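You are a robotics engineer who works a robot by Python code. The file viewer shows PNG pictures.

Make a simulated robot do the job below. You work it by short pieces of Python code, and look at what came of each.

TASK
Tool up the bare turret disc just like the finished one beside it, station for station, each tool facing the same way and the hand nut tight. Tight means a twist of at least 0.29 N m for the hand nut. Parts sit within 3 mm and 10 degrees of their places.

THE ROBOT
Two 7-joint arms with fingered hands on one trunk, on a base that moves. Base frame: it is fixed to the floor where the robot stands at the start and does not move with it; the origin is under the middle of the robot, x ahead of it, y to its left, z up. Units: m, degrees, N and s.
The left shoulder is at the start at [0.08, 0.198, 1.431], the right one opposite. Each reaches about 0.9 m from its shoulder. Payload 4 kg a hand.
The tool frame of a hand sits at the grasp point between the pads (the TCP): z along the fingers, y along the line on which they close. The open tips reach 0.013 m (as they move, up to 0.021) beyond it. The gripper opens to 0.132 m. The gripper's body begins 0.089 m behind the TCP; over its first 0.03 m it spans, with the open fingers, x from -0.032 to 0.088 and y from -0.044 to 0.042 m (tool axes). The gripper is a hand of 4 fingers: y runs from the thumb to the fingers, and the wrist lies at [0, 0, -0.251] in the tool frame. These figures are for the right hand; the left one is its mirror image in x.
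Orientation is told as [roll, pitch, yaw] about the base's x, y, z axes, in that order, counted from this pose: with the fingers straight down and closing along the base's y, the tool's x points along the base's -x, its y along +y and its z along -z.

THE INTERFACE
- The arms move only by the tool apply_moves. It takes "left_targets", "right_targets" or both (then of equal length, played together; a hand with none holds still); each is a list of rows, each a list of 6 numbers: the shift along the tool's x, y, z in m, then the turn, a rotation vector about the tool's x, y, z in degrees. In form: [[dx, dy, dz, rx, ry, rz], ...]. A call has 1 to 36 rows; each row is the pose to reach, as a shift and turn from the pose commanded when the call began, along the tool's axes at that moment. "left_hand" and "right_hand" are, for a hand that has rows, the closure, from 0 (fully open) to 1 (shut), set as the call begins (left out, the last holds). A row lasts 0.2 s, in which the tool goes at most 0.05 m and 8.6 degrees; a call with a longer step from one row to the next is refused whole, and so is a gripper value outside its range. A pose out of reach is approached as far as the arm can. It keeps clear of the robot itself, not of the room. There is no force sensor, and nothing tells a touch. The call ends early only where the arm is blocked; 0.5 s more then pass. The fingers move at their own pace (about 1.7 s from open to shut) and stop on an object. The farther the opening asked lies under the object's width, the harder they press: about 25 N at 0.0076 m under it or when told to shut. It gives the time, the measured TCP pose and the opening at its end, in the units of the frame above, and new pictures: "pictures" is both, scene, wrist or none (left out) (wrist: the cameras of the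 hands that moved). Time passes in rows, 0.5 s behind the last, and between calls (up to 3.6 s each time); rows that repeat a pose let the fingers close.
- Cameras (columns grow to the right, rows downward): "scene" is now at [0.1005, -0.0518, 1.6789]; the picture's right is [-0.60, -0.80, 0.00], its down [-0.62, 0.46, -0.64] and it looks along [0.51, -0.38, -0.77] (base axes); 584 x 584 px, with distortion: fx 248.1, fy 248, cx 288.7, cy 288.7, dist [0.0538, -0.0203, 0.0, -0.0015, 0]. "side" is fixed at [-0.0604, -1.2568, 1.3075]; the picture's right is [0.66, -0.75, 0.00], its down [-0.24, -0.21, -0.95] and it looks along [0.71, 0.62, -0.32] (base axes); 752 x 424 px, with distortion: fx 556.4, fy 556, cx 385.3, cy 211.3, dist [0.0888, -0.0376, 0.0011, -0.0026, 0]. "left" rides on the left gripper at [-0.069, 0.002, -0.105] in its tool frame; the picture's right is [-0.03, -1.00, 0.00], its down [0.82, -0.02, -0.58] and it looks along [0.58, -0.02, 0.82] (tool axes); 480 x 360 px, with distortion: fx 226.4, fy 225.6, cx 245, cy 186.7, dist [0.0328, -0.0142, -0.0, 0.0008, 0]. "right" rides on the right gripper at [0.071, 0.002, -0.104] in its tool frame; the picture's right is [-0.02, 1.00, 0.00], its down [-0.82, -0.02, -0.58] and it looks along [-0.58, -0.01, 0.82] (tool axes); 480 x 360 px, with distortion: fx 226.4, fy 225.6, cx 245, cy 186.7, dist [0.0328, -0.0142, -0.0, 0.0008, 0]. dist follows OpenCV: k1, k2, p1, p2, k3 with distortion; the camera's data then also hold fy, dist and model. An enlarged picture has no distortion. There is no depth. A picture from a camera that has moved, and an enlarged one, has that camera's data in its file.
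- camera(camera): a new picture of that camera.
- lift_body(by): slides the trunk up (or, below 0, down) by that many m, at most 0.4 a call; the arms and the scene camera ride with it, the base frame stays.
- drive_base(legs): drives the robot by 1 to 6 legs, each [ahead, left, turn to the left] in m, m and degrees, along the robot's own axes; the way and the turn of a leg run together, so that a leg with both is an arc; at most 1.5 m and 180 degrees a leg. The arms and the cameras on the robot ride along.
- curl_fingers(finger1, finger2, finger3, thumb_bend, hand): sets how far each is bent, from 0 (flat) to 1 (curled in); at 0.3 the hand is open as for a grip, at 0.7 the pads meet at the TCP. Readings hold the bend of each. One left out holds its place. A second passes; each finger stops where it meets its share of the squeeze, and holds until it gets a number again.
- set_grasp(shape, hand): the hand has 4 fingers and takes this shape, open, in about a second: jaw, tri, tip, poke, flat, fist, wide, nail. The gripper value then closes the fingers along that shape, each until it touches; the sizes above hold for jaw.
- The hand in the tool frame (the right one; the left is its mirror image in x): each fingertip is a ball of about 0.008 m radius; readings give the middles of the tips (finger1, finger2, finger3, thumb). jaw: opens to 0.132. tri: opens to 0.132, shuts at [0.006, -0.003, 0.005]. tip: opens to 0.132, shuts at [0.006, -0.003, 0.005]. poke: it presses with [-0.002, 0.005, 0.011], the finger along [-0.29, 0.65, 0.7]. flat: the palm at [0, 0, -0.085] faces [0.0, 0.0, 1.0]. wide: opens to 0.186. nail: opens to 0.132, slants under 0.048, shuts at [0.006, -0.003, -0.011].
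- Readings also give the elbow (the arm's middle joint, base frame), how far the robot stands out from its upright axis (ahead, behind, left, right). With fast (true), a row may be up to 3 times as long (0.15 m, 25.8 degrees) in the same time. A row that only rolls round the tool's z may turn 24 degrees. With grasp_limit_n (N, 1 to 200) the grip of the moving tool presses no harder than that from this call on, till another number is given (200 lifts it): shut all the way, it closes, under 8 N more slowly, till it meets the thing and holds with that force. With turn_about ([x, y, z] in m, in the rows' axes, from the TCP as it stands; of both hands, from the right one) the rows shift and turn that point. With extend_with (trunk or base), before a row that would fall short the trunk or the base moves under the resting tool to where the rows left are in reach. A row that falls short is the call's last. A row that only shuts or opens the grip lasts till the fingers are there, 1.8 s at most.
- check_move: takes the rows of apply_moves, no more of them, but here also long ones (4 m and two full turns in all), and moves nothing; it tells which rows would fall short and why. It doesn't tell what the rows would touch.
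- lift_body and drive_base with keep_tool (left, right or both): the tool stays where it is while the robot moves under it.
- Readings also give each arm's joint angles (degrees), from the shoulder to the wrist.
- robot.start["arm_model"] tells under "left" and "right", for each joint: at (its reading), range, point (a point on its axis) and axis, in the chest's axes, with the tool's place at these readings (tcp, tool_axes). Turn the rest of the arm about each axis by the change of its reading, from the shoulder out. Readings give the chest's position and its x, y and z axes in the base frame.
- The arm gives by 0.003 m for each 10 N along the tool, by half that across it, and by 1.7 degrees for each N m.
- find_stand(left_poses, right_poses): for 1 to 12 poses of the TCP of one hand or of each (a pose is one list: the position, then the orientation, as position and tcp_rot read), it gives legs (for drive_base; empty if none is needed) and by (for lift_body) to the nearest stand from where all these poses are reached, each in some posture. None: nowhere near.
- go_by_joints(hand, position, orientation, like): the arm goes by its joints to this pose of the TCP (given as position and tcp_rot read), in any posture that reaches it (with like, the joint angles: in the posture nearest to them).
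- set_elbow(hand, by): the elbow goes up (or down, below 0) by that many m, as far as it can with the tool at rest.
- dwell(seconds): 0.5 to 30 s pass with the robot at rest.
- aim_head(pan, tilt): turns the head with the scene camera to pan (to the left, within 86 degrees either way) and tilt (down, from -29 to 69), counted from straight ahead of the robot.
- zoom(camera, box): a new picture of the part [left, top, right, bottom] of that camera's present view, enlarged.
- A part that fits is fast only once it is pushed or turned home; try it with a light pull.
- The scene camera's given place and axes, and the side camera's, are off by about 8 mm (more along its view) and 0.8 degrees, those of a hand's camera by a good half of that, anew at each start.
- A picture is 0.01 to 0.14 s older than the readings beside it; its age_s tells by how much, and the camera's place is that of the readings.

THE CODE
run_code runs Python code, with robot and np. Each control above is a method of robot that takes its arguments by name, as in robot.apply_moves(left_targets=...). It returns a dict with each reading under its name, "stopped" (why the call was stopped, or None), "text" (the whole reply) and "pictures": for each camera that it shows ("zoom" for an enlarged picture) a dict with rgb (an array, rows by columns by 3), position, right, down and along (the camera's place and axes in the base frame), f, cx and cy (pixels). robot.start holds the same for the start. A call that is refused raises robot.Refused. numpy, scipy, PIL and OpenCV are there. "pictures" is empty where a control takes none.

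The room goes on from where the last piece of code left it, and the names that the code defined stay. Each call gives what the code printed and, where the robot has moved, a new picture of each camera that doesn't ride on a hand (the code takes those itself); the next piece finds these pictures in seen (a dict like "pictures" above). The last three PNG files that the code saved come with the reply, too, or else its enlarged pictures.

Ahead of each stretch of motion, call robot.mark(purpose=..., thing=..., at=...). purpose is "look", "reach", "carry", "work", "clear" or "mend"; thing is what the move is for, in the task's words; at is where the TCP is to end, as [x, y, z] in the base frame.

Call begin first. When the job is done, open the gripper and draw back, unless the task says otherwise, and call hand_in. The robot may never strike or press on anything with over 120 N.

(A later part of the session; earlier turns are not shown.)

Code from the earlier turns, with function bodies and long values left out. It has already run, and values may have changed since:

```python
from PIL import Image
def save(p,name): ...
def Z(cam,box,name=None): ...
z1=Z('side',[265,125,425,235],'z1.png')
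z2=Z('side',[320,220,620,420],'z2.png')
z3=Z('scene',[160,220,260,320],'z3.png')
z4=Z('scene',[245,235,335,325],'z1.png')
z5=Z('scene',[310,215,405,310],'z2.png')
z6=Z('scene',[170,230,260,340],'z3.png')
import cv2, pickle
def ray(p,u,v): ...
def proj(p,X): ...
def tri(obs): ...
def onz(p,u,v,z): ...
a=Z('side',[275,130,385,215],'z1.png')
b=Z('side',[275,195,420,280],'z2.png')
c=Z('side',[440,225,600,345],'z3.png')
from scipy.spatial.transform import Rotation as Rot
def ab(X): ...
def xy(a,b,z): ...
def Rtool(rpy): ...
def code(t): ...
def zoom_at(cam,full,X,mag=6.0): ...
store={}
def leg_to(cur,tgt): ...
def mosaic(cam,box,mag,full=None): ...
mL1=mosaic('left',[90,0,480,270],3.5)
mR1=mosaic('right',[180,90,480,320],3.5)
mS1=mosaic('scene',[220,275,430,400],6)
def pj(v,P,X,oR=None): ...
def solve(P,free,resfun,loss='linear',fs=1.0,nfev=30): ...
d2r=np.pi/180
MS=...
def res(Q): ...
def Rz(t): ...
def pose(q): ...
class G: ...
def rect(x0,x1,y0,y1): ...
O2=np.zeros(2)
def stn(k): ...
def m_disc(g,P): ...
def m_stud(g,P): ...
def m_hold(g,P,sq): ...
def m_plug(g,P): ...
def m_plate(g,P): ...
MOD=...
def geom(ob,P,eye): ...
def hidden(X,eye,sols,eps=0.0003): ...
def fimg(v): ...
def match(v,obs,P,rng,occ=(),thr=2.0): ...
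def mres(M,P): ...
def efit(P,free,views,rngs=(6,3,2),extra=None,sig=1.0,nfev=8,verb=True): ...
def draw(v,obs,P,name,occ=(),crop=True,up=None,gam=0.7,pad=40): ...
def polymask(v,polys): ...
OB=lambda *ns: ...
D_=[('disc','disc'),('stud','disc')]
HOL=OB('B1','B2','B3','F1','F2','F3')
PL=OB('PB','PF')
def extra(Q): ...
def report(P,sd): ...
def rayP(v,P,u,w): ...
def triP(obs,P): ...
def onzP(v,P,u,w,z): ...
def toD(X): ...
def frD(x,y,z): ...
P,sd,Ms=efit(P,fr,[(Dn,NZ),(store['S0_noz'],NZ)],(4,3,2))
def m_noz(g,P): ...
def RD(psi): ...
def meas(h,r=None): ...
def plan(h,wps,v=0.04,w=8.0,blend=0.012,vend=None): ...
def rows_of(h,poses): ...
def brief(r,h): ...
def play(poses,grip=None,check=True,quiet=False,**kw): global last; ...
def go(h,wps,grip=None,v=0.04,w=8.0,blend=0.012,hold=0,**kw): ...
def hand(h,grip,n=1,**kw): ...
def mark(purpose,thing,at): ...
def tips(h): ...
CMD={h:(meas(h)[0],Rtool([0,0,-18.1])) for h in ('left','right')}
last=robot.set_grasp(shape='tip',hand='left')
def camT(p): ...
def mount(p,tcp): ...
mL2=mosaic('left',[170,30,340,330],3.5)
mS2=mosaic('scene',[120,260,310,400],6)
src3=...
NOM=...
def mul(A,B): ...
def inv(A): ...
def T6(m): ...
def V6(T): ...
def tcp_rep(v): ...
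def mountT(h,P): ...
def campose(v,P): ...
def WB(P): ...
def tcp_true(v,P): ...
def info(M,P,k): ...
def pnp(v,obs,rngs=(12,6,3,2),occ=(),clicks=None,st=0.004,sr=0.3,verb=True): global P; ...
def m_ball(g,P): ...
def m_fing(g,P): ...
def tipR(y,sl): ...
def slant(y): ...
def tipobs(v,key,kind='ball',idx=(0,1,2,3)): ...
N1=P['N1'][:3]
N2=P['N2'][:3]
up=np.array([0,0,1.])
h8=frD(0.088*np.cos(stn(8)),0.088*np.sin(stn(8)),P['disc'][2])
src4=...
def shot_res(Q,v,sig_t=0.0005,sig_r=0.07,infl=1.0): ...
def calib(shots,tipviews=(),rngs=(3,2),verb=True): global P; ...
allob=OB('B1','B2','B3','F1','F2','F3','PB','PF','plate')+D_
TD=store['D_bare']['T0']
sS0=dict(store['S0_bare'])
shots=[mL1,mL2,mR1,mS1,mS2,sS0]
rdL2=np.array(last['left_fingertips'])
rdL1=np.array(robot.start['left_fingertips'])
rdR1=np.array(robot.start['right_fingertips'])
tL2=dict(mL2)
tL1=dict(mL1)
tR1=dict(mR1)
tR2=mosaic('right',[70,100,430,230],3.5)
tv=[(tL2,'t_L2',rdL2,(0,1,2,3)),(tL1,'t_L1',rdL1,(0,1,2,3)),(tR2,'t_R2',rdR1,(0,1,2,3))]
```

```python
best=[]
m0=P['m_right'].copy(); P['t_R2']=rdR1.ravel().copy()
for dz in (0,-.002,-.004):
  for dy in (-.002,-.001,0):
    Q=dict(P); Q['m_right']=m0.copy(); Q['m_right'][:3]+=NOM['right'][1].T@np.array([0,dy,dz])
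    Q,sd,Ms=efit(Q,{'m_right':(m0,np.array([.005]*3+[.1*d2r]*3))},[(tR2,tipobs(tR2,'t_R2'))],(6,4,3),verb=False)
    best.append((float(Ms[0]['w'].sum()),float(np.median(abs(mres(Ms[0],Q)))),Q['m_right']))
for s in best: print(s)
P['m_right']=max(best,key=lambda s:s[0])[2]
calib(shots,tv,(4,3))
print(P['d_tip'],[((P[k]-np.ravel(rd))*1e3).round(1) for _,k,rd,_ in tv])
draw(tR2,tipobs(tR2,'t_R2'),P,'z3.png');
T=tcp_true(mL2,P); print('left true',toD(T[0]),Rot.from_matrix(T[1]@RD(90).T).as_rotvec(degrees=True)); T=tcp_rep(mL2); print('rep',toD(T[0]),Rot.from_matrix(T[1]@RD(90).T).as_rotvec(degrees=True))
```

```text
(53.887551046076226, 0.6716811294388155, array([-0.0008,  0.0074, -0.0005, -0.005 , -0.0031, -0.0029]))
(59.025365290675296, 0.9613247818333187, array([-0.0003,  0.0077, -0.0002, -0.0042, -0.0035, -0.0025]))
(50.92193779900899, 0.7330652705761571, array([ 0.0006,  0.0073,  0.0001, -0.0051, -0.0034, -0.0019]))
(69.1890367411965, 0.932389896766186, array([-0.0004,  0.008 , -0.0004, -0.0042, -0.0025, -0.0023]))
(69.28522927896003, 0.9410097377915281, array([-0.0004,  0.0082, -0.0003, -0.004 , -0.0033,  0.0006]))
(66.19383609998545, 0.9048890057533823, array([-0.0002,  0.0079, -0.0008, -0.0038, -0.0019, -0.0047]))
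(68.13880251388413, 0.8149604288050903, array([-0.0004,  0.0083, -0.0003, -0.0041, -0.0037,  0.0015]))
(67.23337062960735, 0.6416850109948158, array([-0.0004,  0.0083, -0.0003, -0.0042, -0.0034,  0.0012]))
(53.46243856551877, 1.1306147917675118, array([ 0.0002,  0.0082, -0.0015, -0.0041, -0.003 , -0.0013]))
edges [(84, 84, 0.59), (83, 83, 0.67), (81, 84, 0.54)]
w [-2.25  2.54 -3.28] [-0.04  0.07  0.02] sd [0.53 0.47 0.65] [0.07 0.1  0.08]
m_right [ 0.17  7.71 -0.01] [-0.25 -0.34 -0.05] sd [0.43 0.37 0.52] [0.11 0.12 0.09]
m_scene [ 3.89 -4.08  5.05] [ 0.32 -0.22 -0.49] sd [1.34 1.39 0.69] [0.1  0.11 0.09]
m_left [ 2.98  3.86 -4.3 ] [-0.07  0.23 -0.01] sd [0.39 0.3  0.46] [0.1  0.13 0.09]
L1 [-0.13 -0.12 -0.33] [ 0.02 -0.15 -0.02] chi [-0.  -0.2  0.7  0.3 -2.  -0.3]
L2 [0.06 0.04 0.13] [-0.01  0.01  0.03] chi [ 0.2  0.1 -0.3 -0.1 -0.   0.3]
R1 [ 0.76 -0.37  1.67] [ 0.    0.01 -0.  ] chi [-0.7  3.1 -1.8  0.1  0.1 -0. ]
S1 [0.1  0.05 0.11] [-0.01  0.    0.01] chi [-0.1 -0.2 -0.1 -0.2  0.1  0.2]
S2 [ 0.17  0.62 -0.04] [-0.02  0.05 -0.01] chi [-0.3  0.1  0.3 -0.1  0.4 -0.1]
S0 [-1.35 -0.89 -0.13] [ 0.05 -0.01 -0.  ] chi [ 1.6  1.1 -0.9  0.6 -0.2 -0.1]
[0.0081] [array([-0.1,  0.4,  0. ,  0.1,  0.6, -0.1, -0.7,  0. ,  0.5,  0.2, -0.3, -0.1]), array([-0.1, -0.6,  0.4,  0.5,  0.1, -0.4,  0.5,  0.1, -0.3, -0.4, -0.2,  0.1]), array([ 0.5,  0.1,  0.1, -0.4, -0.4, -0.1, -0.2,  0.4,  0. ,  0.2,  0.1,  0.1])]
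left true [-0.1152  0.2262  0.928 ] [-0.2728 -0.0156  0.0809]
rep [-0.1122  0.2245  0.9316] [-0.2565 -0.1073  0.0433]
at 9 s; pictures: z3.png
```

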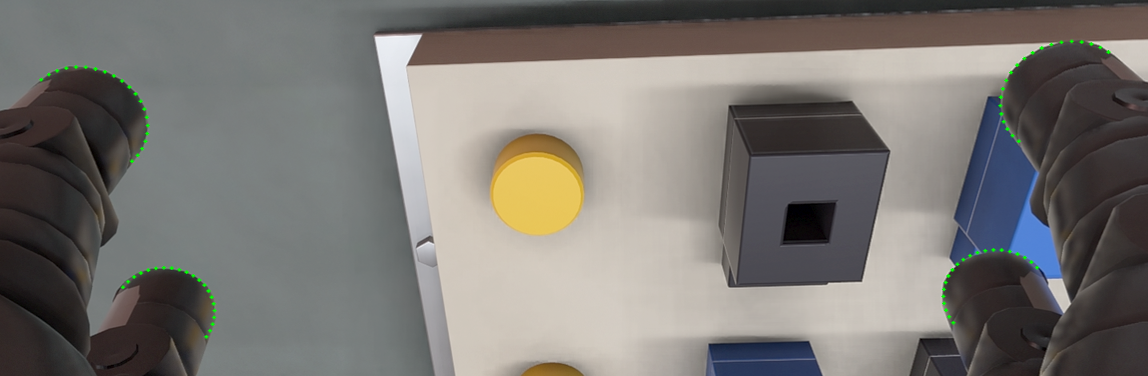

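```python
src5=r'''
def meas(h,r=None):
    r=r or last; return mul(WB(P),(np.array(r[h+'_position'],float),Rtool(r[h+'_tcp_rot'])))
NS=[10]
def snap(cam,box=None,mag=3.5,pts=None,pad=25):
    full=robot.camera(camera=cam)['pictures'][cam]
    if pts is not None:
        u=proj(full,mulp(inv(WB(P)),np.array(pts))); box=[*(u.min(0)-pad),*(u.max(0)+pad)]
    v=mosaic(cam,box,mag,full); NS[0]+=1; v['shot']=cam[0].upper()+str(NS[0]); v['rd']=last
    if cam=='side': v['T0']=TD
    return v
def mulp(T,X): return T[0]+np.array(X)@T[1].T
def ypr(R,psi): return (Rz(P['disc'][3]).T@Rot.from_matrix(R@RD(psi).T).as_rotvec(degrees=True)).round(2)
def psi_of(R): x=Rz(P['disc'][3]).T@R[:,1]; return np.degrees(np.arctan2(-x[0],x[1]))
def where(v,lab=''):
    T=tcp_true(v,P); h=v['cam']; Tr=mul(WB(P),tcp_rep(v)); Rd=Rz(P['disc'][3]).T
    print(lab,'true',toD(T[0]),'psi %.2f'%psi_of(T[1]),'tilt',ypr(T[1],psi_of(T[1]))[:2],'| true-cmd',(Rd@(T[0]-CMD[h][0])*1e3).round(2),(Rd@Rot.from_matrix(T[1]@CMD[h][1].T).as_rotvec(degrees=True)).round(2),'| true-rep',(Rd@(T[0]-Tr[0])*1e3).round(2))
    return T
def gv(gap): return float(np.clip(1-gap/0.132,0,1))
def fingers(v,kind='fing'):
    k='t_'+v['shot']
    if k not in P: P[k]=np.ravel(v['rd'][v['cam']+'_fingertips']).astype(float)
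    return tipobs(v,k,kind)
def fit_tips(v,idx=(0,1,2,3),occ=(),rngs=(4,3)):
    global P
    fingers(v); k='t_'+v['shot']; rd=np.ravel(v['rd'][v['cam']+'_fingertips']).astype(float)
    vv=dict(v); vv['mask']=None
    P,sd,Ms=efit(P,{k:(rd,np.tile([.0006,.0006,.0004],4))},[(vv,tipobs(vv,k,idx=idx),occ)],rngs,sig=2.0,verb=False)
    return P[k].reshape(4,3)
def palm_mask(v,row=312):
    y=int((row-186.7)/225.6*v['f']+v['cy']); m=np.zeros(v['rgb'].shape[:2],np.uint8); m[max(y,0):]=1; v['mask']=m
'''
open('lib5.py','w').write(src5); exec(src5)
CMD['left']=tcp_true(mL2,P)
PIN=dict(left=np.array([-0.018,0,0.005]),right=np.array([0.018,0,0.005]))
def tcp_for(X,R,off): return np.array(X)-R@off
R90=RD(90)
g1=tcp_for(P['N1'][:3]+0.010*up,R90,PIN['left'])
mark('reach','coolant nozzle',g1)
go('left',[(g1+0.025*up,R90),(g1,R90)],grip=gv(0.027),v=0.018); tips('left')
v=snap('left',[170,20,330,250]); L3=v
pnp(v,OB('N1','N2'),(8,4,2),occ=fingers(v),st=0.002,sr=0.07); T=where(v)
print('tips',fit_tips(v,occ=OB('N1'))*1e3); print('nozzle in tool',mulp(inv(T),P['N1'][:3]+0.010*up)*1e3)
draw(v,OB('N1','N2')+fingers(v,'ball'),P,'z1.png');
```

```text
t 10.9 left at [-0.1101  0.2     0.8728] err mm [-0.1 -2.   1.5] deg [ 0.2  0.1 -0.1] gap 0.0276 j [21.5, -34.8, 35.0, 96.4, 139.4, 119.1, -61.4] trunk 1.4339  
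tip [0.62, 0.62, 0.62, 0.62] [[-18.7, 20.8, 4.8], [18.2, 21.0, 5.1], [17.9, -21.3, 4.8], [-18.5, -20.9, 4.6]]
edges [(38, 38, 0.37)]
L11 shift mm [-0.61 -1.55 -0.49] deg [-0.01 -0.01 -0.  ] sd [0.15 0.18 0.57] [0.07 0.07 0.07]
 true [-0.1097  0.1998  0.8705] psi 90.02 tilt [ 0.2  -0.02] | true-cmd [ 0.28 -2.2  -0.78] [ 0.2  -0.02  0.02] | true-rep [-0.62 -1.57 -0.47]
tips [[-18.518   21.1653   4.7802]
 [ 18.1676  21.3181   5.0984]
 [ 17.9442 -21.3129   4.793 ]
 [-18.4214 -21.5938   4.565 ]]
nozzle in tool [-20.1857   0.2736   4.2946]
at 11 s; pictures: scene, side, z1.png
```

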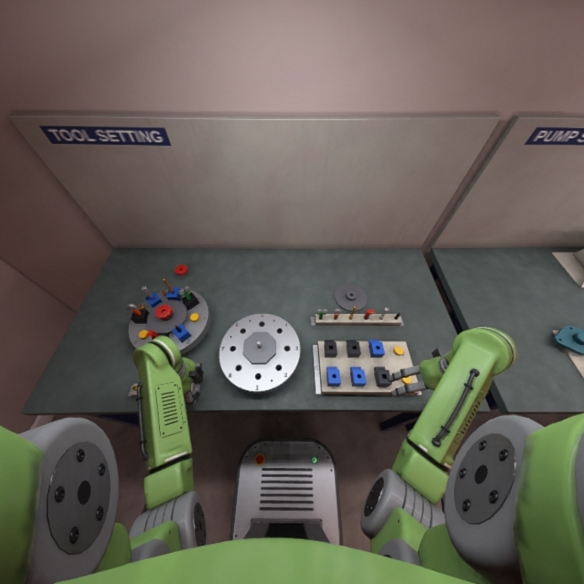

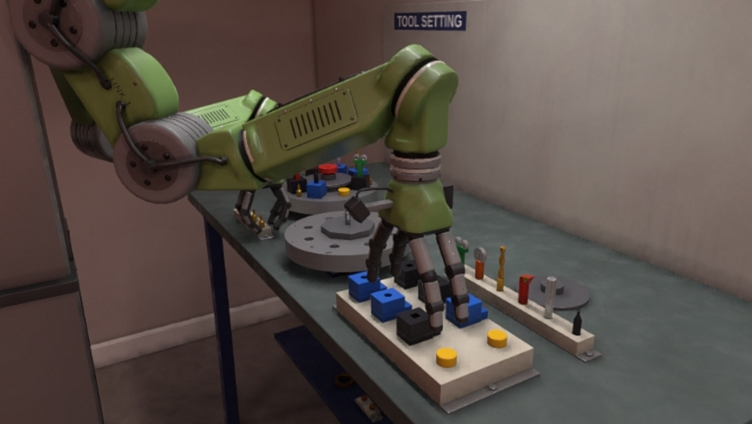

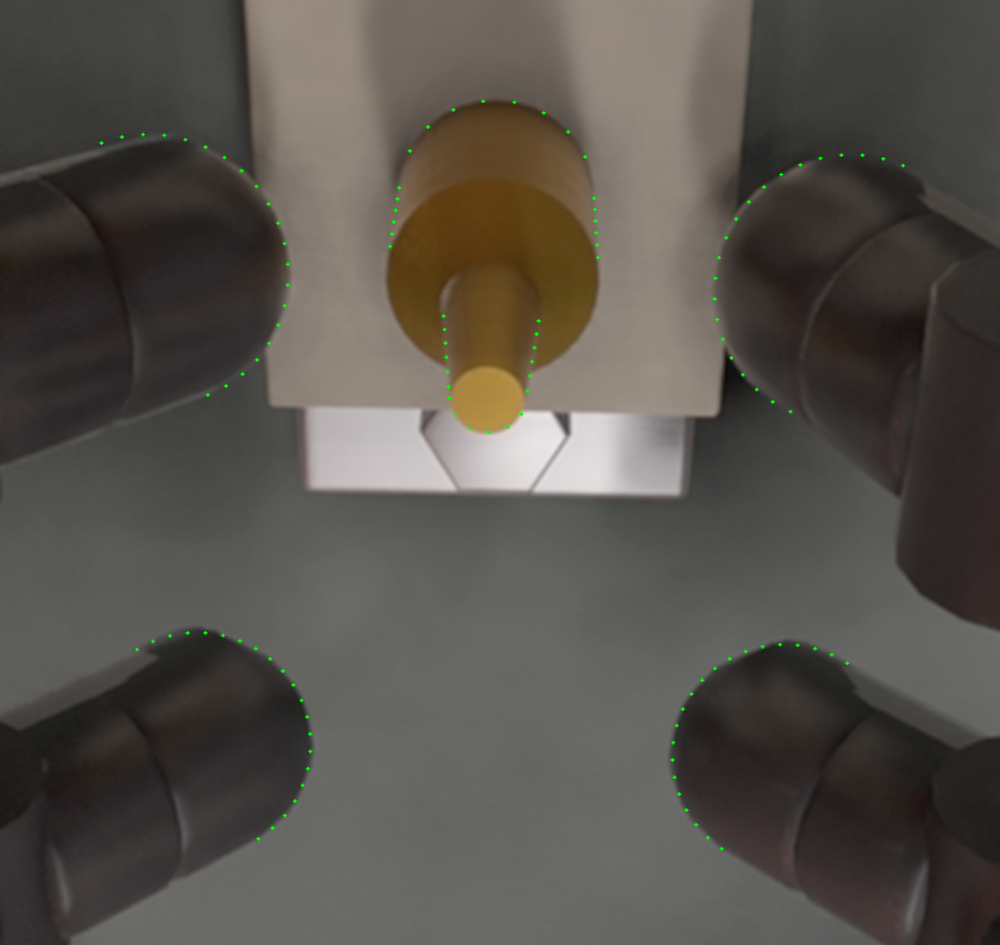

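```python
def shift(h,d,dR=None,**kw):
    p,R=CMD[h]; return go(h,[(p+Rz(P['disc'][3])@np.array(d,float),R if dR is None else dR@R)],**kw)
shift('left',[-0.0003,0.002,0.0006])
v=snap('left',[190,60,310,210]); L4=v
pnp(v,OB('N1','N2'),(8,4,2),occ=fingers(v),st=0.002,sr=0.07); T=where(v)
print('tips',fit_tips(v,occ=OB('N1'))*1e3); print('nozzle in tool',mulp(inv(T),P['N1'][:3]+0.010*up)*1e3)
s=snap('side',pts=[P['N1'][:3]],mag=6,pad=20)
draw(s,OB('N1')+fingers(v,'ball'),P,'z1.png');
```

```text
t 11.4 left at [-0.1095  0.2018  0.8722] err mm [ 0.8 -2.2  0.3] deg [ 0.2  0.1 -0.1] gap 0.0276 j [22.0, -34.8, 35.0, 96.3, 139.4, 119.0, -61.8] trunk 1.4339  
edges [(38, 38, 0.36)]
L12 shift mm [-0.95 -1.07 -1.63] deg [-0.01 -0.   -0.  ] sd [0.15 0.19 0.6 ] [0.07 0.07 0.07]
 true [-0.1105  0.2018  0.8704] psi 89.94 tilt [0.23 0.02] | true-cmd [-0.18 -2.17 -1.56] [ 0.23  0.02 -0.06] | true-rep [-0.96 -1.09 -1.62]
tips [[-18.4365  21.0988   4.7681]
 [ 18.1513  21.3158   5.1031]
 [ 17.9525 -21.3192   4.7994]
 [-18.4684 -21.5641   4.5742]]
nozzle in tool [-18.1564  -0.4598   4.1144]
at 11 s; pictures: scene, side, z1.png
```

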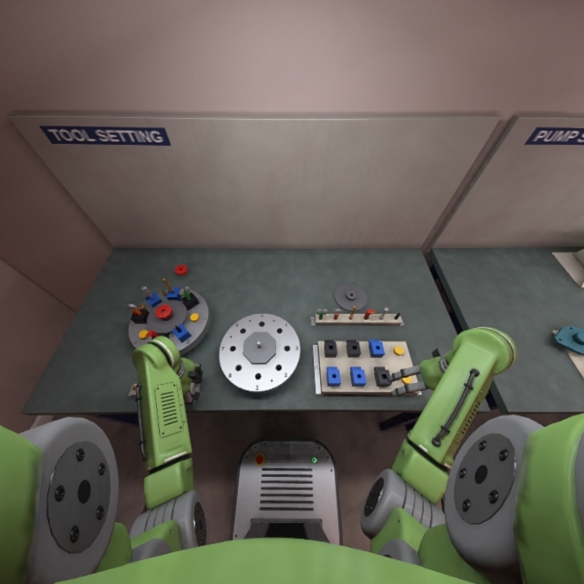

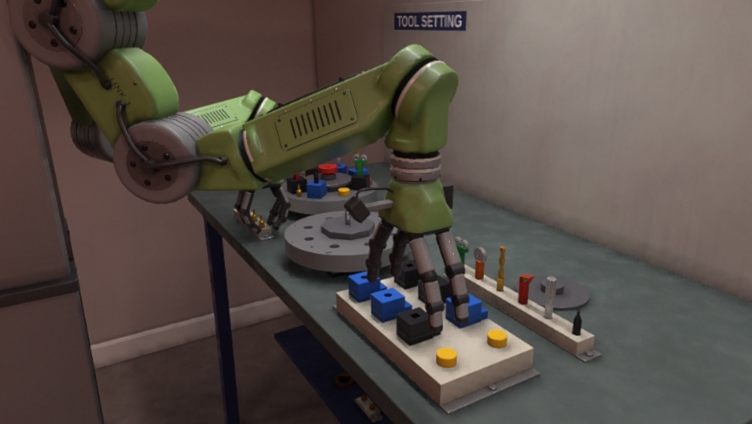

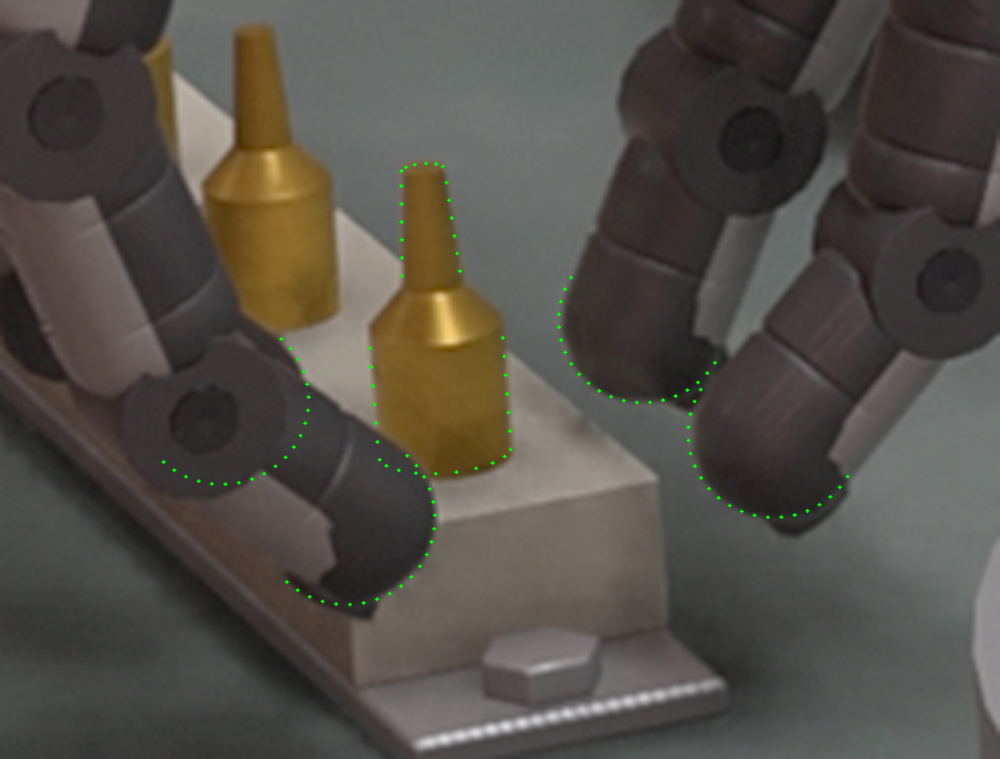

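```python
shift('left',[0.0003,0,0.0014])
hand('left',1.0,grasp_limit_n=12); tips('left')
v=snap('left',[190,60,310,210]); L5=v
pnp(v,OB('N1'),(6,4,2),occ=fingers(v),st=0.002,sr=0.07); T=where(v)
print('tips',fit_tips(v,occ=OB('N1'))*1e3); print('nozzle in tool',mulp(inv(T),P['N1'][:3]+0.010*up)*1e3)
s=snap('side',pts=[P['N1'][:3]],mag=6,pad=20)
draw(s,OB('N1')+fingers(v,'ball'),P,'z1.png');draw(v,OB('N1')+fingers(v,'ball'),P,'z2.png');
```

```text
t 11.9 left at [-0.11    0.2023  0.8735] err mm [ 0.  -1.6  0.2] deg [ 0.3  0.1 -0.1] gap 0.0276 j [21.9, -34.8, 35.3, 96.4, 139.1, 119.5, -62.0] trunk 1.4339  
t 13.2 left at [-0.11    0.2022  0.8733] err mm [-0.1 -1.7  0. ] deg [ 0.2  0.1 -0.1] gap 0.0075 j [21.9, -34.8, 35.2, 96.4, 139.2, 119.5, -62.0] trunk 1.4339  
tip [0.67, 0.7, 0.7, 0.66] [[-17.7, 13.8, 5.0], [17.9, 7.5, 5.4], [18.3, -7.4, 4.7], [-18.1, -13.5, 4.8]]
edges [(10, 23, 0.24)]
L14 shift mm [-0.79  0.    0.55] deg [ 0. -0. -0.] sd [0.2  0.3  1.03] [0.07 0.07 0.07]
 true [-0.1104  0.2025  0.8739] psi 89.96 tilt [0.19 0.07] | true-cmd [-0.39 -1.49  0.57] [ 0.19  0.07 -0.04] | true-rep [-0.8   0.01  0.55]
tips [[-18.0762  13.8143   5.1118]
 [ 17.9328   7.5927   5.3837]
 [ 17.678   -7.6276   4.9083]
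 [-18.1136 -14.078    4.787 ]]
nozzle in tool [-17.4621  -0.3931   7.6285]
at 13 s; pictures: scene, side, z1.png, z2.png
```

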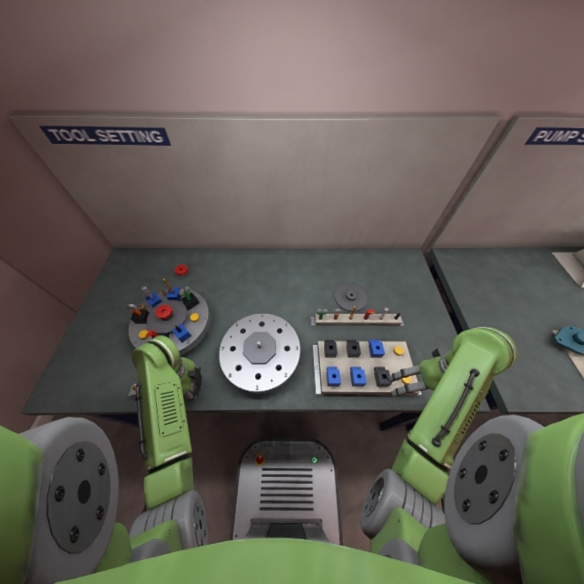

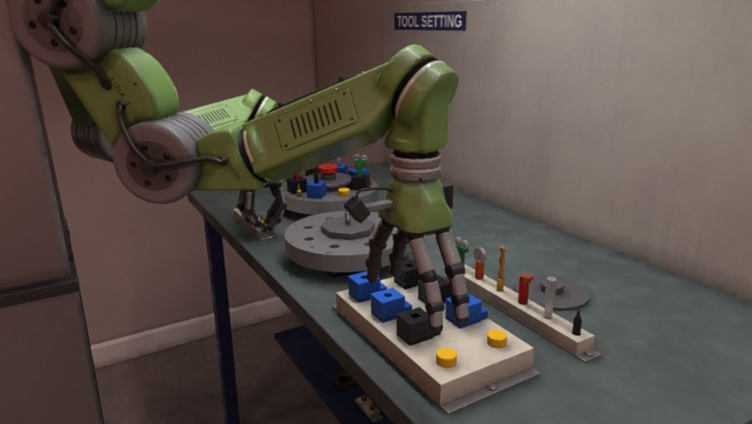

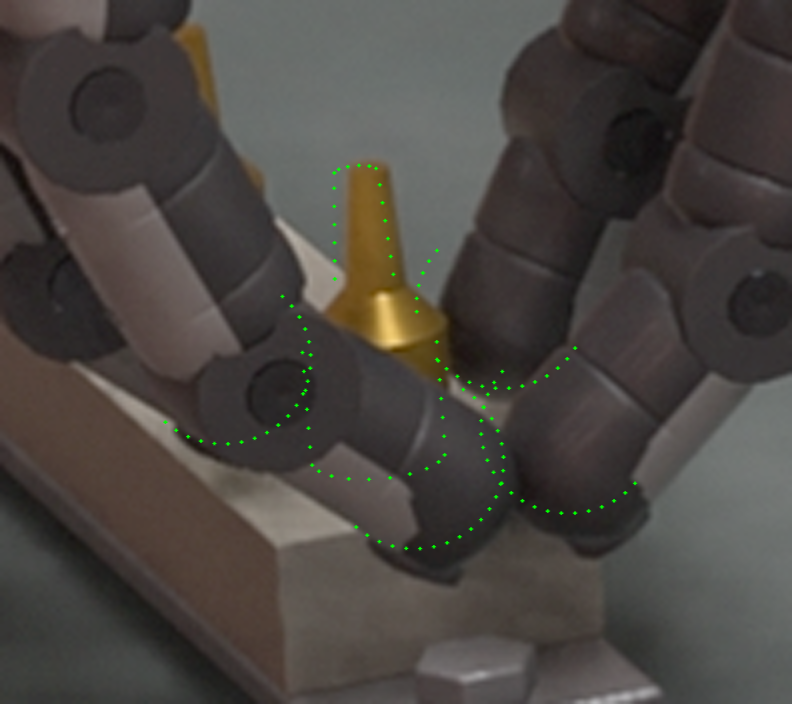

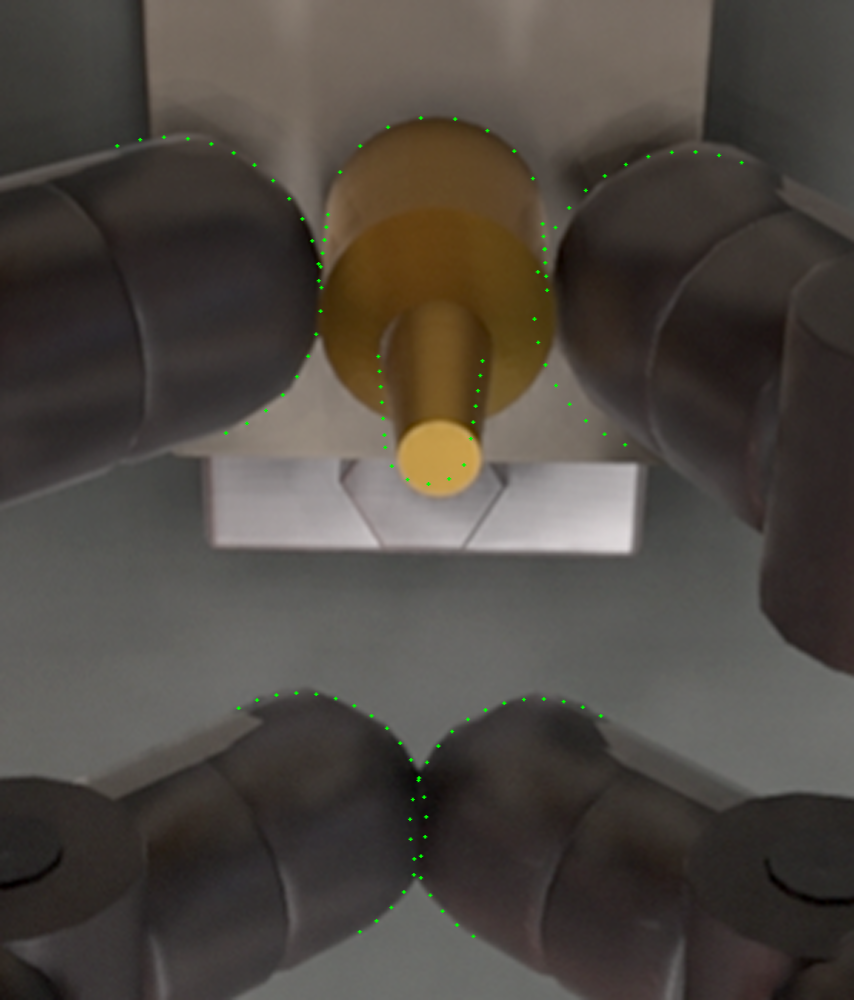

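```python
ZD=P['disc'][2]
def holeN(k): return frD(0.109*np.cos(stn(k)),0.109*np.sin(stn(k)),ZD)
def holeS(k): return frD(0.088*np.cos(stn(k)),0.088*np.sin(stn(k)),ZD)
p0,Rc=CMD['left']
offN=np.array([-0.018,-0.0005,0.0165])
hov=tcp_for(holeN(1.5)+0.020*up,R90,offN)
mark('carry','coolant nozzle',hov-0.02*up)
ps=plan('left',[(p0+0.018*up,Rc)],v=0.008)[:-1]
sv=CMD['left']; CMD['left']=ps[-1]
ps+=plan('left',[(np.r_[p0[:2],hov[2]+0.008],Rc),(hov+0.008*up+Rz(P['disc'][3])@np.array([0,0.03,0]),Rc),(hov,Rc)],v=0.035,blend=0.012)
CMD['left']=sv
play({'left':ps}); tips('left')
v=snap('left',[100,0,400,250]); L6=v; palm_mask(v)
pnp(v,D_,(8,4,2),occ=fingers(v),st=0.002,sr=0.2); T=where(v)
s=snap('side',pts=[holeN(1.5)+0.02*up],mag=6,pad=20)
P['held']=np.r_[mulp(T,offN),0,0,0]
draw(s,[('noz','held')]+fingers(v,'ball'),P,'z1.png');draw(v,D_+[('noz','held')],P,'z2.png',crop=False);
```

```text
t 15.3 left at [-0.107   0.183   0.9377] err mm [ -5.8 242.7   5.6] deg [ 0.3 -0.   0. ] gap 0.0074 j [17.6, -40.7, 45.4, 101.7, 129.3, 134.8, -67.4] trunk 1.4338 STOP stopped in row 8 (left hand): the arm was blocked (arm near the robot's body); the commanded pose is now the measured one
time: 15.3
left_position: [0.6544, -0.2822, 0.9411]
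left_tcp_rot: [0.0, -0.3, 72.5]
left_finger_gap: 0.0074
left_shape: tip
left_bend: [0.69, 0.71, 0.71, 0.67]
left_fingertips: [[-0.0185, 0.0109, 0.0043], [0.0184, 0.0051, 0.004], [0.0179, -0.0049, 0.0037], [-0.0182, -0.0119, 0.0047]]
left_joint angles: [17.6, -40.7, 45.4, 101.7, 129.3, 134.8, -67.4]
left_elbow: [0.3517, -0.2791, 1.1434]
right_position: [0.4385, -0.8704, 0.9868]
right_tcp_rot: [-0.1, 0.0, -18.0]
right_finger_gap: 0.1319
right_shape: jaw
right_bend: [0.3, 0.3, 0.3, 0.3]
right_fingertips: [[0.0176, 0.074, 0.0051], [-0.018, 0.0746, 0.0052], [-0.0183, -0.0747, 0.0055], [0.0181, -0.0744, 0.0055]]
right_joint angles: [36.6, -41.6, 56.7, 97.5, 60.1, -147.9, -66.5]
right_elbow: [0.266, -0.6269, 1.155]
left joints allow a turn about the tool's z of: [0.0, -250.0]
trunk travel left (down, up): [-0.843, -0.003]
robot x, y, heading: [0.2673, -0.4418, -18.2]
stands out: [0.37, 0.275, 0.367, 0.437]
chest position: [0.2718, -0.4425, 1.4338]
chest axes: [[0.9505, -0.3107, -0.0008], [0.3107, 0.9505, -0.0002], [0.0008, -0.0001, 1.0]]
head pan, tilt: [0.0, 55.1]
stopped in row 8 (left hand): the arm was blocked (arm near the robot's body); the commanded pose is now the measured one
Traceback (most recent call last):
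  File "code26", line 13, in <module>
    play({'left':ps}); tips('left')
    ~~~~^^^^^^^^^^^^^
RuntimeError: stopped
at 15 s; pictures: scene, side
```

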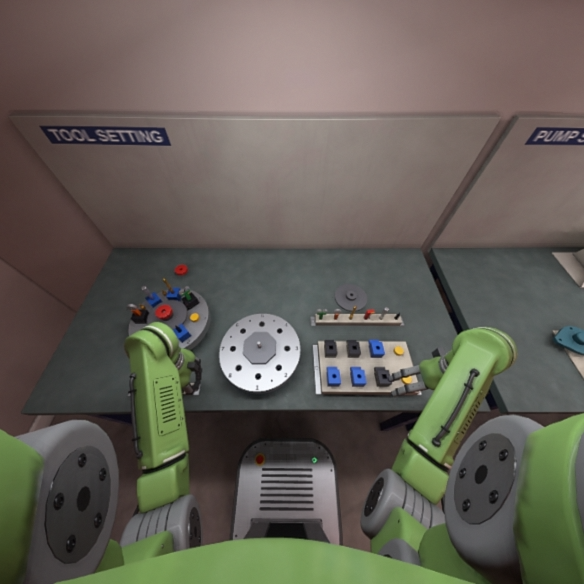

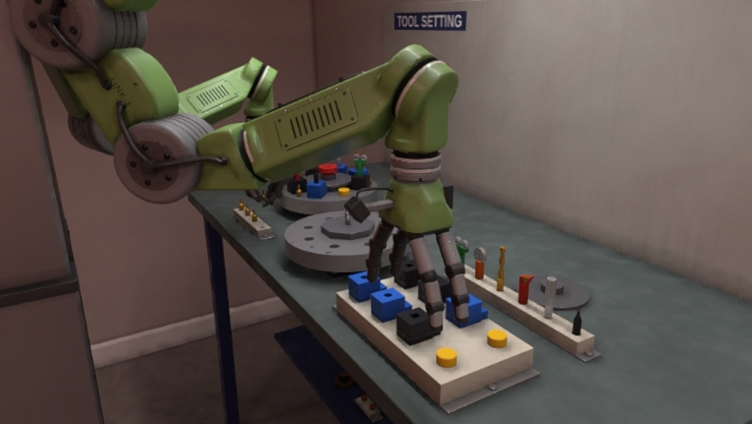

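```python
v=snap('left',[150,20,350,330]); L6=v; palm_mask(v)
pnp(v,D_+OB('N2'),(8,4,2),occ=fingers(v),st=0.002,sr=0.2); T=where(v)
P['held']=np.r_[mulp(T,offN),0,0,0]
s=snap('side',pts=[P['held'][:3]],mag=6,pad=20)
draw(s,[('noz','held')]+fingers(v,'ball'),P,'z1.png');draw(v,[('noz','held')]+fingers(v,'ball'),P,'z2.png');
```

```text
edges [(92, 106, 0.15)]
L16 shift mm [-0.76 -0.81 -0.97] deg [-0.03 -0.03 -0.  ] sd [0.5  0.36 0.53] [0.09 0.11 0.09]
 true [-0.1083  0.1837  0.9374] psi 89.97 tilt [0.34 0.  ] | true-cmd [-1.24  0.75 -0.34] [ 0.09 -0.05 -0.06] | true-rep [-0.82 -0.87 -0.93]
at 15 s; pictures: z1.png, z2.png
```

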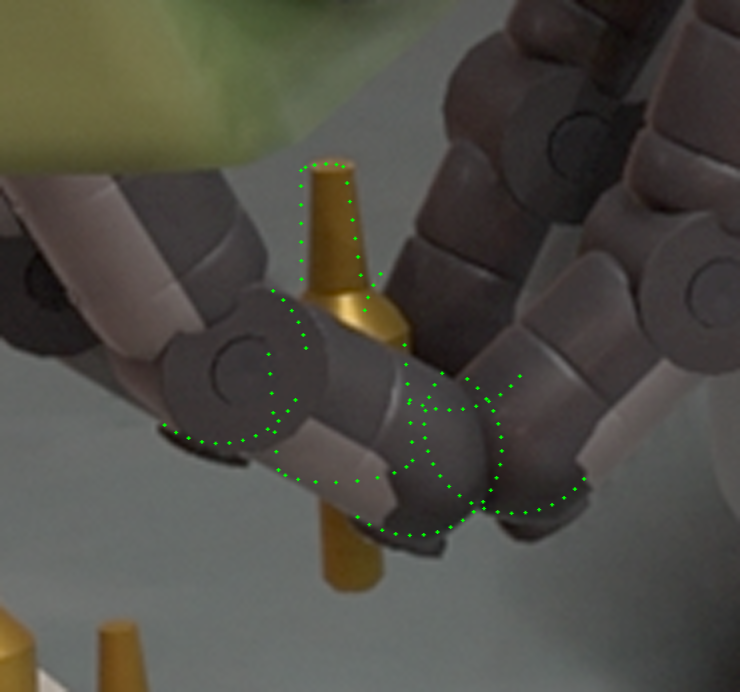

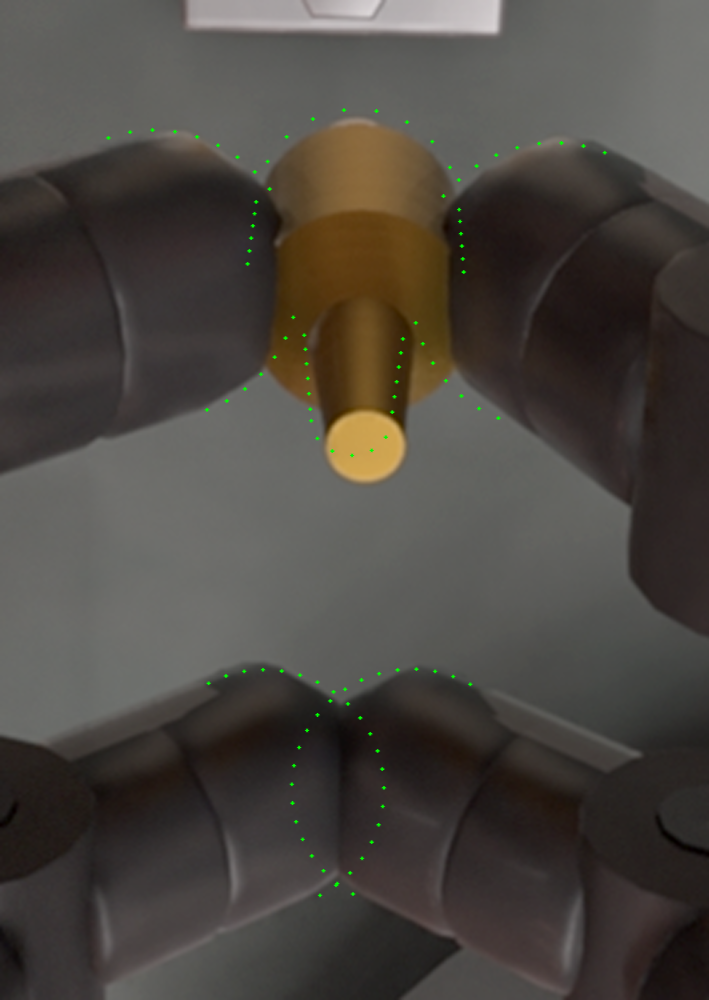

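```python
CMD['left']=(T[0],Rot.from_rotvec([0,0,0]).as_matrix()@CMD['left'][1])
hov=tcp_for(holeN(1.5)+0.017*up,R90,offN)
mark('carry','coolant nozzle',hov-0.017*up)
go('left',[(frD(-0.055,0.15,0.945),R90),(frD(-0.06,0.03,0.945),R90),(hov+0.008*up,R90),(hov,R90)],v=0.03,blend=0.015); tips('left')
v=snap('left',[100,0,400,250]); L7=v; palm_mask(v)
pnp(v,D_,(8,4,2),occ=fingers(v),st=0.002,sr=0.2); T=where(v)
s=snap('side',pts=[holeN(1.5)+0.02*up],mag=6,pad=20); s7=s
P['held']=np.r_[mulp(T,offN),0,0,0]
draw(s,[('noz','held')]+fingers(v,'ball'),P,'z1.png');draw(v,D_+[('noz','held')],P,'z2.png',crop=False);
```

```text
t 18.6 left at [-0.1021 -0.06    0.929 ] err mm [-0.9 -0.3 -0.2] deg [ 0.2 -0.1  0. ] gap 0.007 j [-35.2, -25.5, 35.6, 98.2, 126.4, 138.9, -17.6] trunk 1.4321  
tip [0.69, 0.71, 0.71, 0.67] [[-18.5, 10.9, 4.3], [18.4, 5.1, 4.0], [17.9, -4.9, 3.7], [-18.2, -11.9, 4.7]]
edges [(64, 69, 0.62)]
L18 shift mm [-0.98  0.36 -0.96] deg [-0.01  0.09  0.05] sd [0.36 0.35 0.18] [0.14 0.13 0.08]
 true [-0.1022 -0.0595  0.9287] psi 90.03 tilt [ 0.28 -0.24] | true-cmd [-0.96  0.2  -0.46] [ 0.28 -0.24  0.03] | true-rep [-0.77  0.35 -0.95]
at 19 s; pictures: scene, side, z1.png, z2.png
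```

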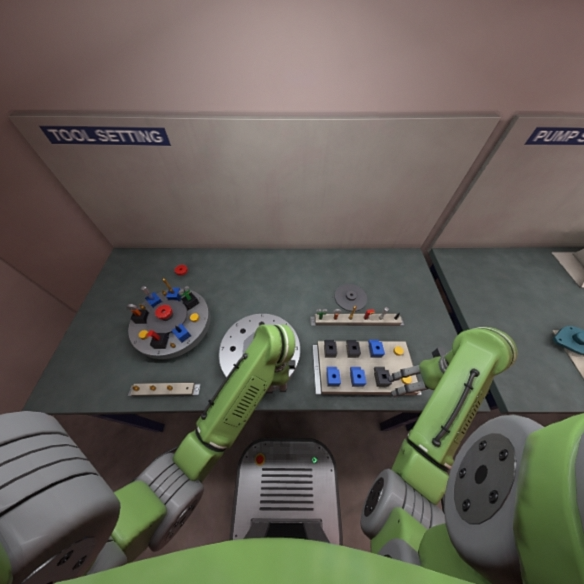

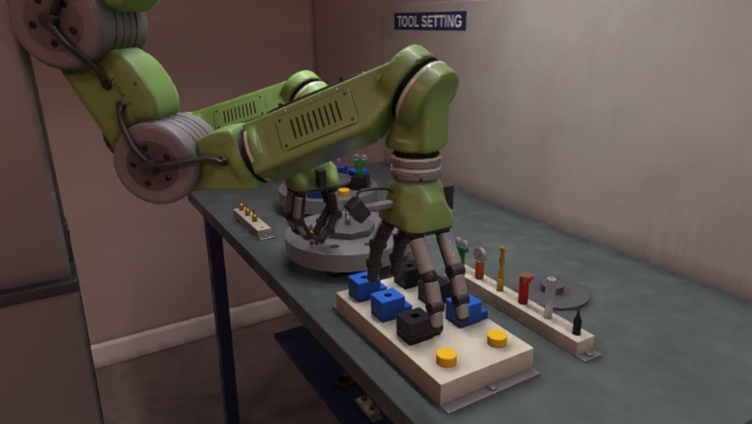

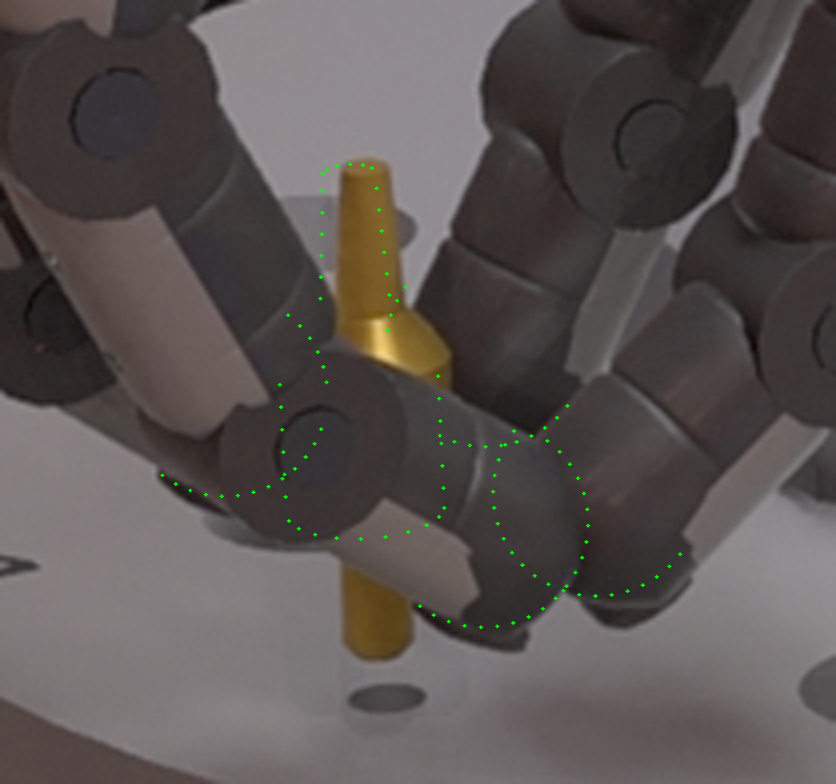

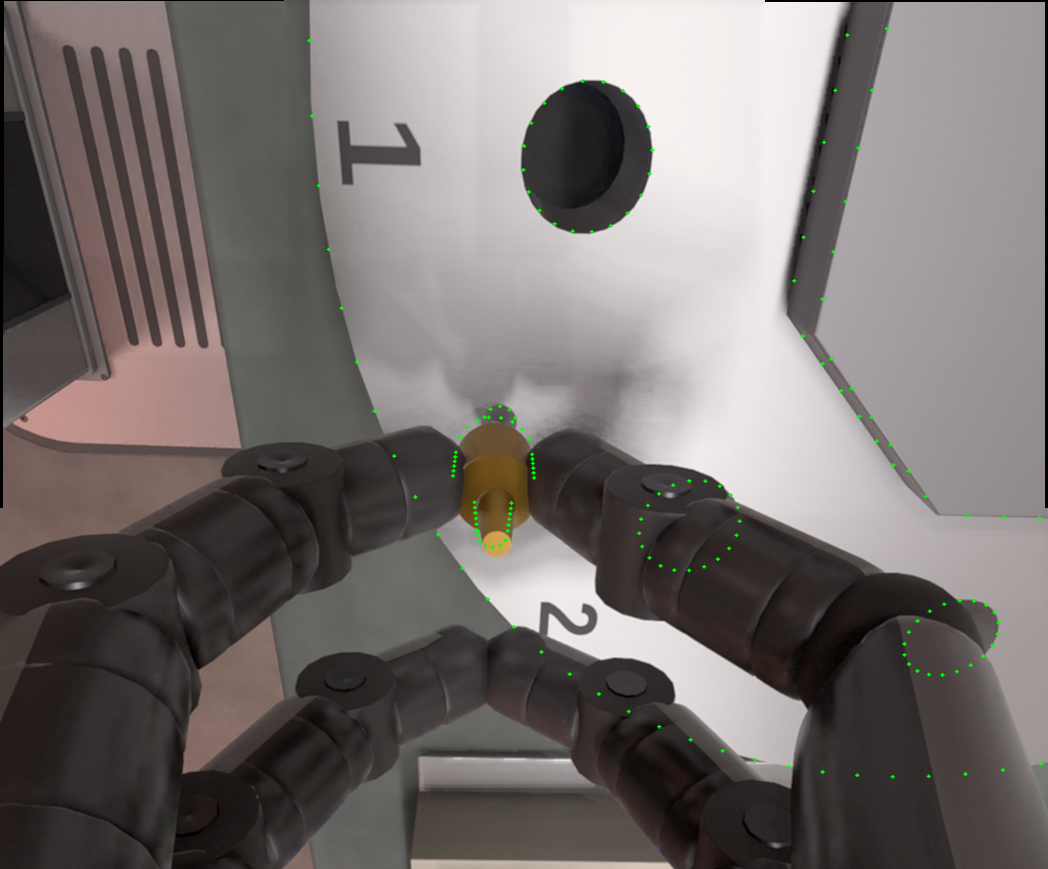

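```python
def on_toolx(v,u,w,x):
    Ti=inv(tcp_true(v,P)); o,d=rayP(v,P,u,w); o=mulp(Ti,o); d=Ti[1]@d; return (o+d*(x-o[0])/d[0])*1e3
print('b.69',on_toolx(L7,283,461,-0.028),on_toolx(L7,78,570,-0.029),on_toolx(L7,668,486,-0.028),on_toolx(L7,345,680,0.008),on_toolx(L7,195,812,0.007))
print('b.59',on_toolx(mL2,513,385,-0.028),on_toolx(mL2,497,587,0.008))
print('b.3',on_toolx(mL1,1072,500,-0.028),on_toolx(mR1,812,142,0.028),on_toolx(mR1,897,278,0.029))
```

```text
b.69 [-28.      26.5601 -12.8062] [-29.      39.2496 -43.3978] [-28.     -22.6123 -17.8237] [  8.      21.9363 -12.3937] [  7.      35.8834 -41.2184]
b.59 [-28.     -33.6733 -18.2114] [  8.     -39.9498 -13.3834]
b.3 [-28.     -68.3765 -19.3778] [ 28.      68.1857 -19.4394] [ 29.      56.2286 -51.1821]
at 19 s; pictures: none, as the robot has not moved
```

```python
src6=r'''
def geom(ob,P,eye):
    kind,q=ob; q=q(P) if callable(q) else P[q] if isinstance(q,str) else q
    t,R=q if isinstance(q,tuple) else pose(q)
    g=G(R.T@(eye-t)); (MOD[kind] if isinstance(kind,str) else kind)(g,P)
    if not g.X: g.add(np.zeros((1,3))+.001,np.array([1.,0,0]),False)
    return np.vstack(g.X)@R.T+t,np.vstack(g.T)@R.T,np.concatenate(g.V),[(N@R.T,d+N@R.T@t) for N,d in g.sol]
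def chain(t):
    s=np.sign(t[1]); y=abs(t[1])
    return [np.array(t),np.array([t[0],s*np.interp(y,[.005,.011,.026,.074],[.021,.0255,.038,.068]),np.interp(y,[.005,.026,.074],[-.014,-.016,-.0194])]),
            np.array([t[0],s*np.interp(y,[.005,.011,.074],[.036,.039,.056]),np.interp(y,[.005,.074],[-.042,-.051])]),np.array([t[0],s*.032,-.092])]
def slant(y): return float(np.interp(abs(y),[0.008,0.026,0.074],[38,30,-14]))
def capsule(T,p,q,r,e0,e1):
    z=(q-p)/np.linalg.norm(q-p); x=np.array([1.,0,0]); y=np.cross(z,x); L=np.linalg.norm(q-p)
    def f(g,P):
        g.scyl(O2,r,-e0,L+e1)
        if e0>0.007:
            N,d=g.sol[-1]; t=np.arange(8)*np.pi/4; N2=np.stack([np.cos(t),np.sin(t),-np.ones(8)],1)/2**.5
            g.sol[-1]=(np.vstack([N,N2]),np.r_[d,np.full(8,r)])
    return (f,mul(T,(p,np.stack([x,y,z],1))))
def focc(v,grow=0.0):
    T=tcp_true(v,P); out=[]
    for t in P.get('t_'+v['shot'],np.ravel(v['rd'][v['cam']+'_fingertips'])).reshape(4,3):
        c=chain(t); out+=[capsule(T,c[0],c[1],.0092+grow,.009,0),capsule(T,c[1],c[2],.0135+grow,.0069,0),capsule(T,c[2],c[3],.016+grow,.011,0)]
    out.append((lambda g,P:g.solid(rect(-.032,.032,-.044,.044),-.25,-.087),T))
    return out
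def m_noz(g,P):
    r,h1,r2,h2,r3,h3=P['d_noz']; g.circ([0,0,0],r,32,'front'); g.sil(O2,0,h1,r); g.sil(O2,h2,h3,r2,r3,8); g.circ([0,0,h3],r3,20); g.circ([0,0,h1],r,32,'back' if g.e[2]/np.linalg.norm(g.e)>0.75 else 'front')
    g.scyl(O2,r,0,h1); g.scyl(O2,r3,h1,h3)
def m_nozp(g,P):
    m_noz(g,P); rs,ls,ch=P['d_pin']; g.sil(O2,-ls+ch,0,rs,n=14); g.circ([0,0,-ls],rs-ch*.6,16,'front')
MOD['noz']=m_noz; MOD['nozp']=m_nozp
def m_disc(g,P):
    R,rs,rh,rn,rnh,ap,hh,th=P['d_disc']
    g.circ([0,0,0],R,160)
    for k in range(1,9): g.circ([rs*np.cos(stn(k)),rs*np.sin(stn(k)),0],rh,32)
    for k in (1.5,4.5,5.5,6.5): g.circ([rn*np.cos(stn(k)),rn*np.sin(stn(k)),0],rnh,16)
    t=(np.arange(8)+.5)*np.pi/4; g.prism(ap/np.cos(np.pi/8)*np.stack([np.cos(t),np.sin(t)],1),0,hh,10,vert=False,bot=False)
    g.scyl(O2,R,-th,0)
MOD['disc']=m_disc
def tiltD(q): return (Rz(P['disc'][3]).T@np.r_[q[4],q[5],0]/d2r)[:2].round(2)
def relD(X,Y): return (Rz(P['disc'][3]).T@(np.array(X)-np.array(Y))*1e3).round(2)
def side_by(ims,name):
    H=max(i.shape[0] for i in ims); Image.fromarray(np.hstack([np.pad(i,((0,H-i.shape[0]),(0,6),(0,0))) for i in ims])).save(name)
def fitsz(im,H=620): s=H/im.shape[0]; return cv2.resize(im,None,fx=s,fy=s,interpolation=cv2.INTER_AREA if s<1 else cv2.INTER_CUBIC)
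'''
open('lib6.py','w').write(src6); exec(src6)
P['d_pin']=np.array([0.0027,0.011,0.001])
v=L7; s=s7
Hn=[('nozp','held')]
P['held']=np.r_[mulp(T,offN+np.array([0.0005,-0.0008,0])),0,0,0]
pnp(v,D_,(3,2),occ=focc(v)+Hn,st=0.002,sr=0.2); T=where(v)
fr={'held':(P['held'].copy(),np.array([.002,.002,.002,1e-4,.05,.05])),'d_pin':(P['d_pin'].copy(),np.array([.0005,.002,1e-5]))}
P,sd,Ms=efit(P,fr,[(v,Hn,focc(v)),(s,Hn,focc(v))],(5,3,2))
q=P['held']; Th=pose(q); tipX=mulp(Th,[0,0,-P['d_pin'][1]])
print('pin',P['d_pin'],'tilt',tiltD(q),'base-hole',relD(q[:3],holeN(1.5)),'tip-hole',relD(tipX,holeN(1.5)),sd['held'][:3]*1e3)
print('in tool',mulp(inv(T),q[:3])*1e3)
draw(s,Hn+D_,P,'z1.png',occ=focc(v),crop=False,up=1.8);draw(v,Hn,P,'z2.png',occ=focc(v));draw(v,Hn+D_,P,'z3.png',occ=focc(v),crop=False);
```

```text
edges [(71, 83, 0.43)]
L18 shift mm [-0.59 -0.21 -0.23] deg [ 0.2  -0.04  0.08] sd [0.43 0.42 0.2 ] [0.16 0.15 0.09]
 true [-0.1021 -0.0597  0.9292] psi 89.93 tilt [ 0.48 -0.14] | true-cmd [-0.86  0.03  0.02] [ 0.48 -0.14 -0.07] | true-rep [-0.68  0.18 -0.47]
edges [(45, 55, 0.3), (29, 33, 0.24)]
pin [0.0027 0.0125 0.001 ] tilt [1.22 0.93] base-hole [-0.64 -0.8  17.15] tip-hole [-0.84 -0.53  4.61] [0.0721 0.0809 0.214 ]
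in tool [-17.0318  -0.6605  16.5136]
at 19 s; pictures: z1.png, z2.png, z3.png
```

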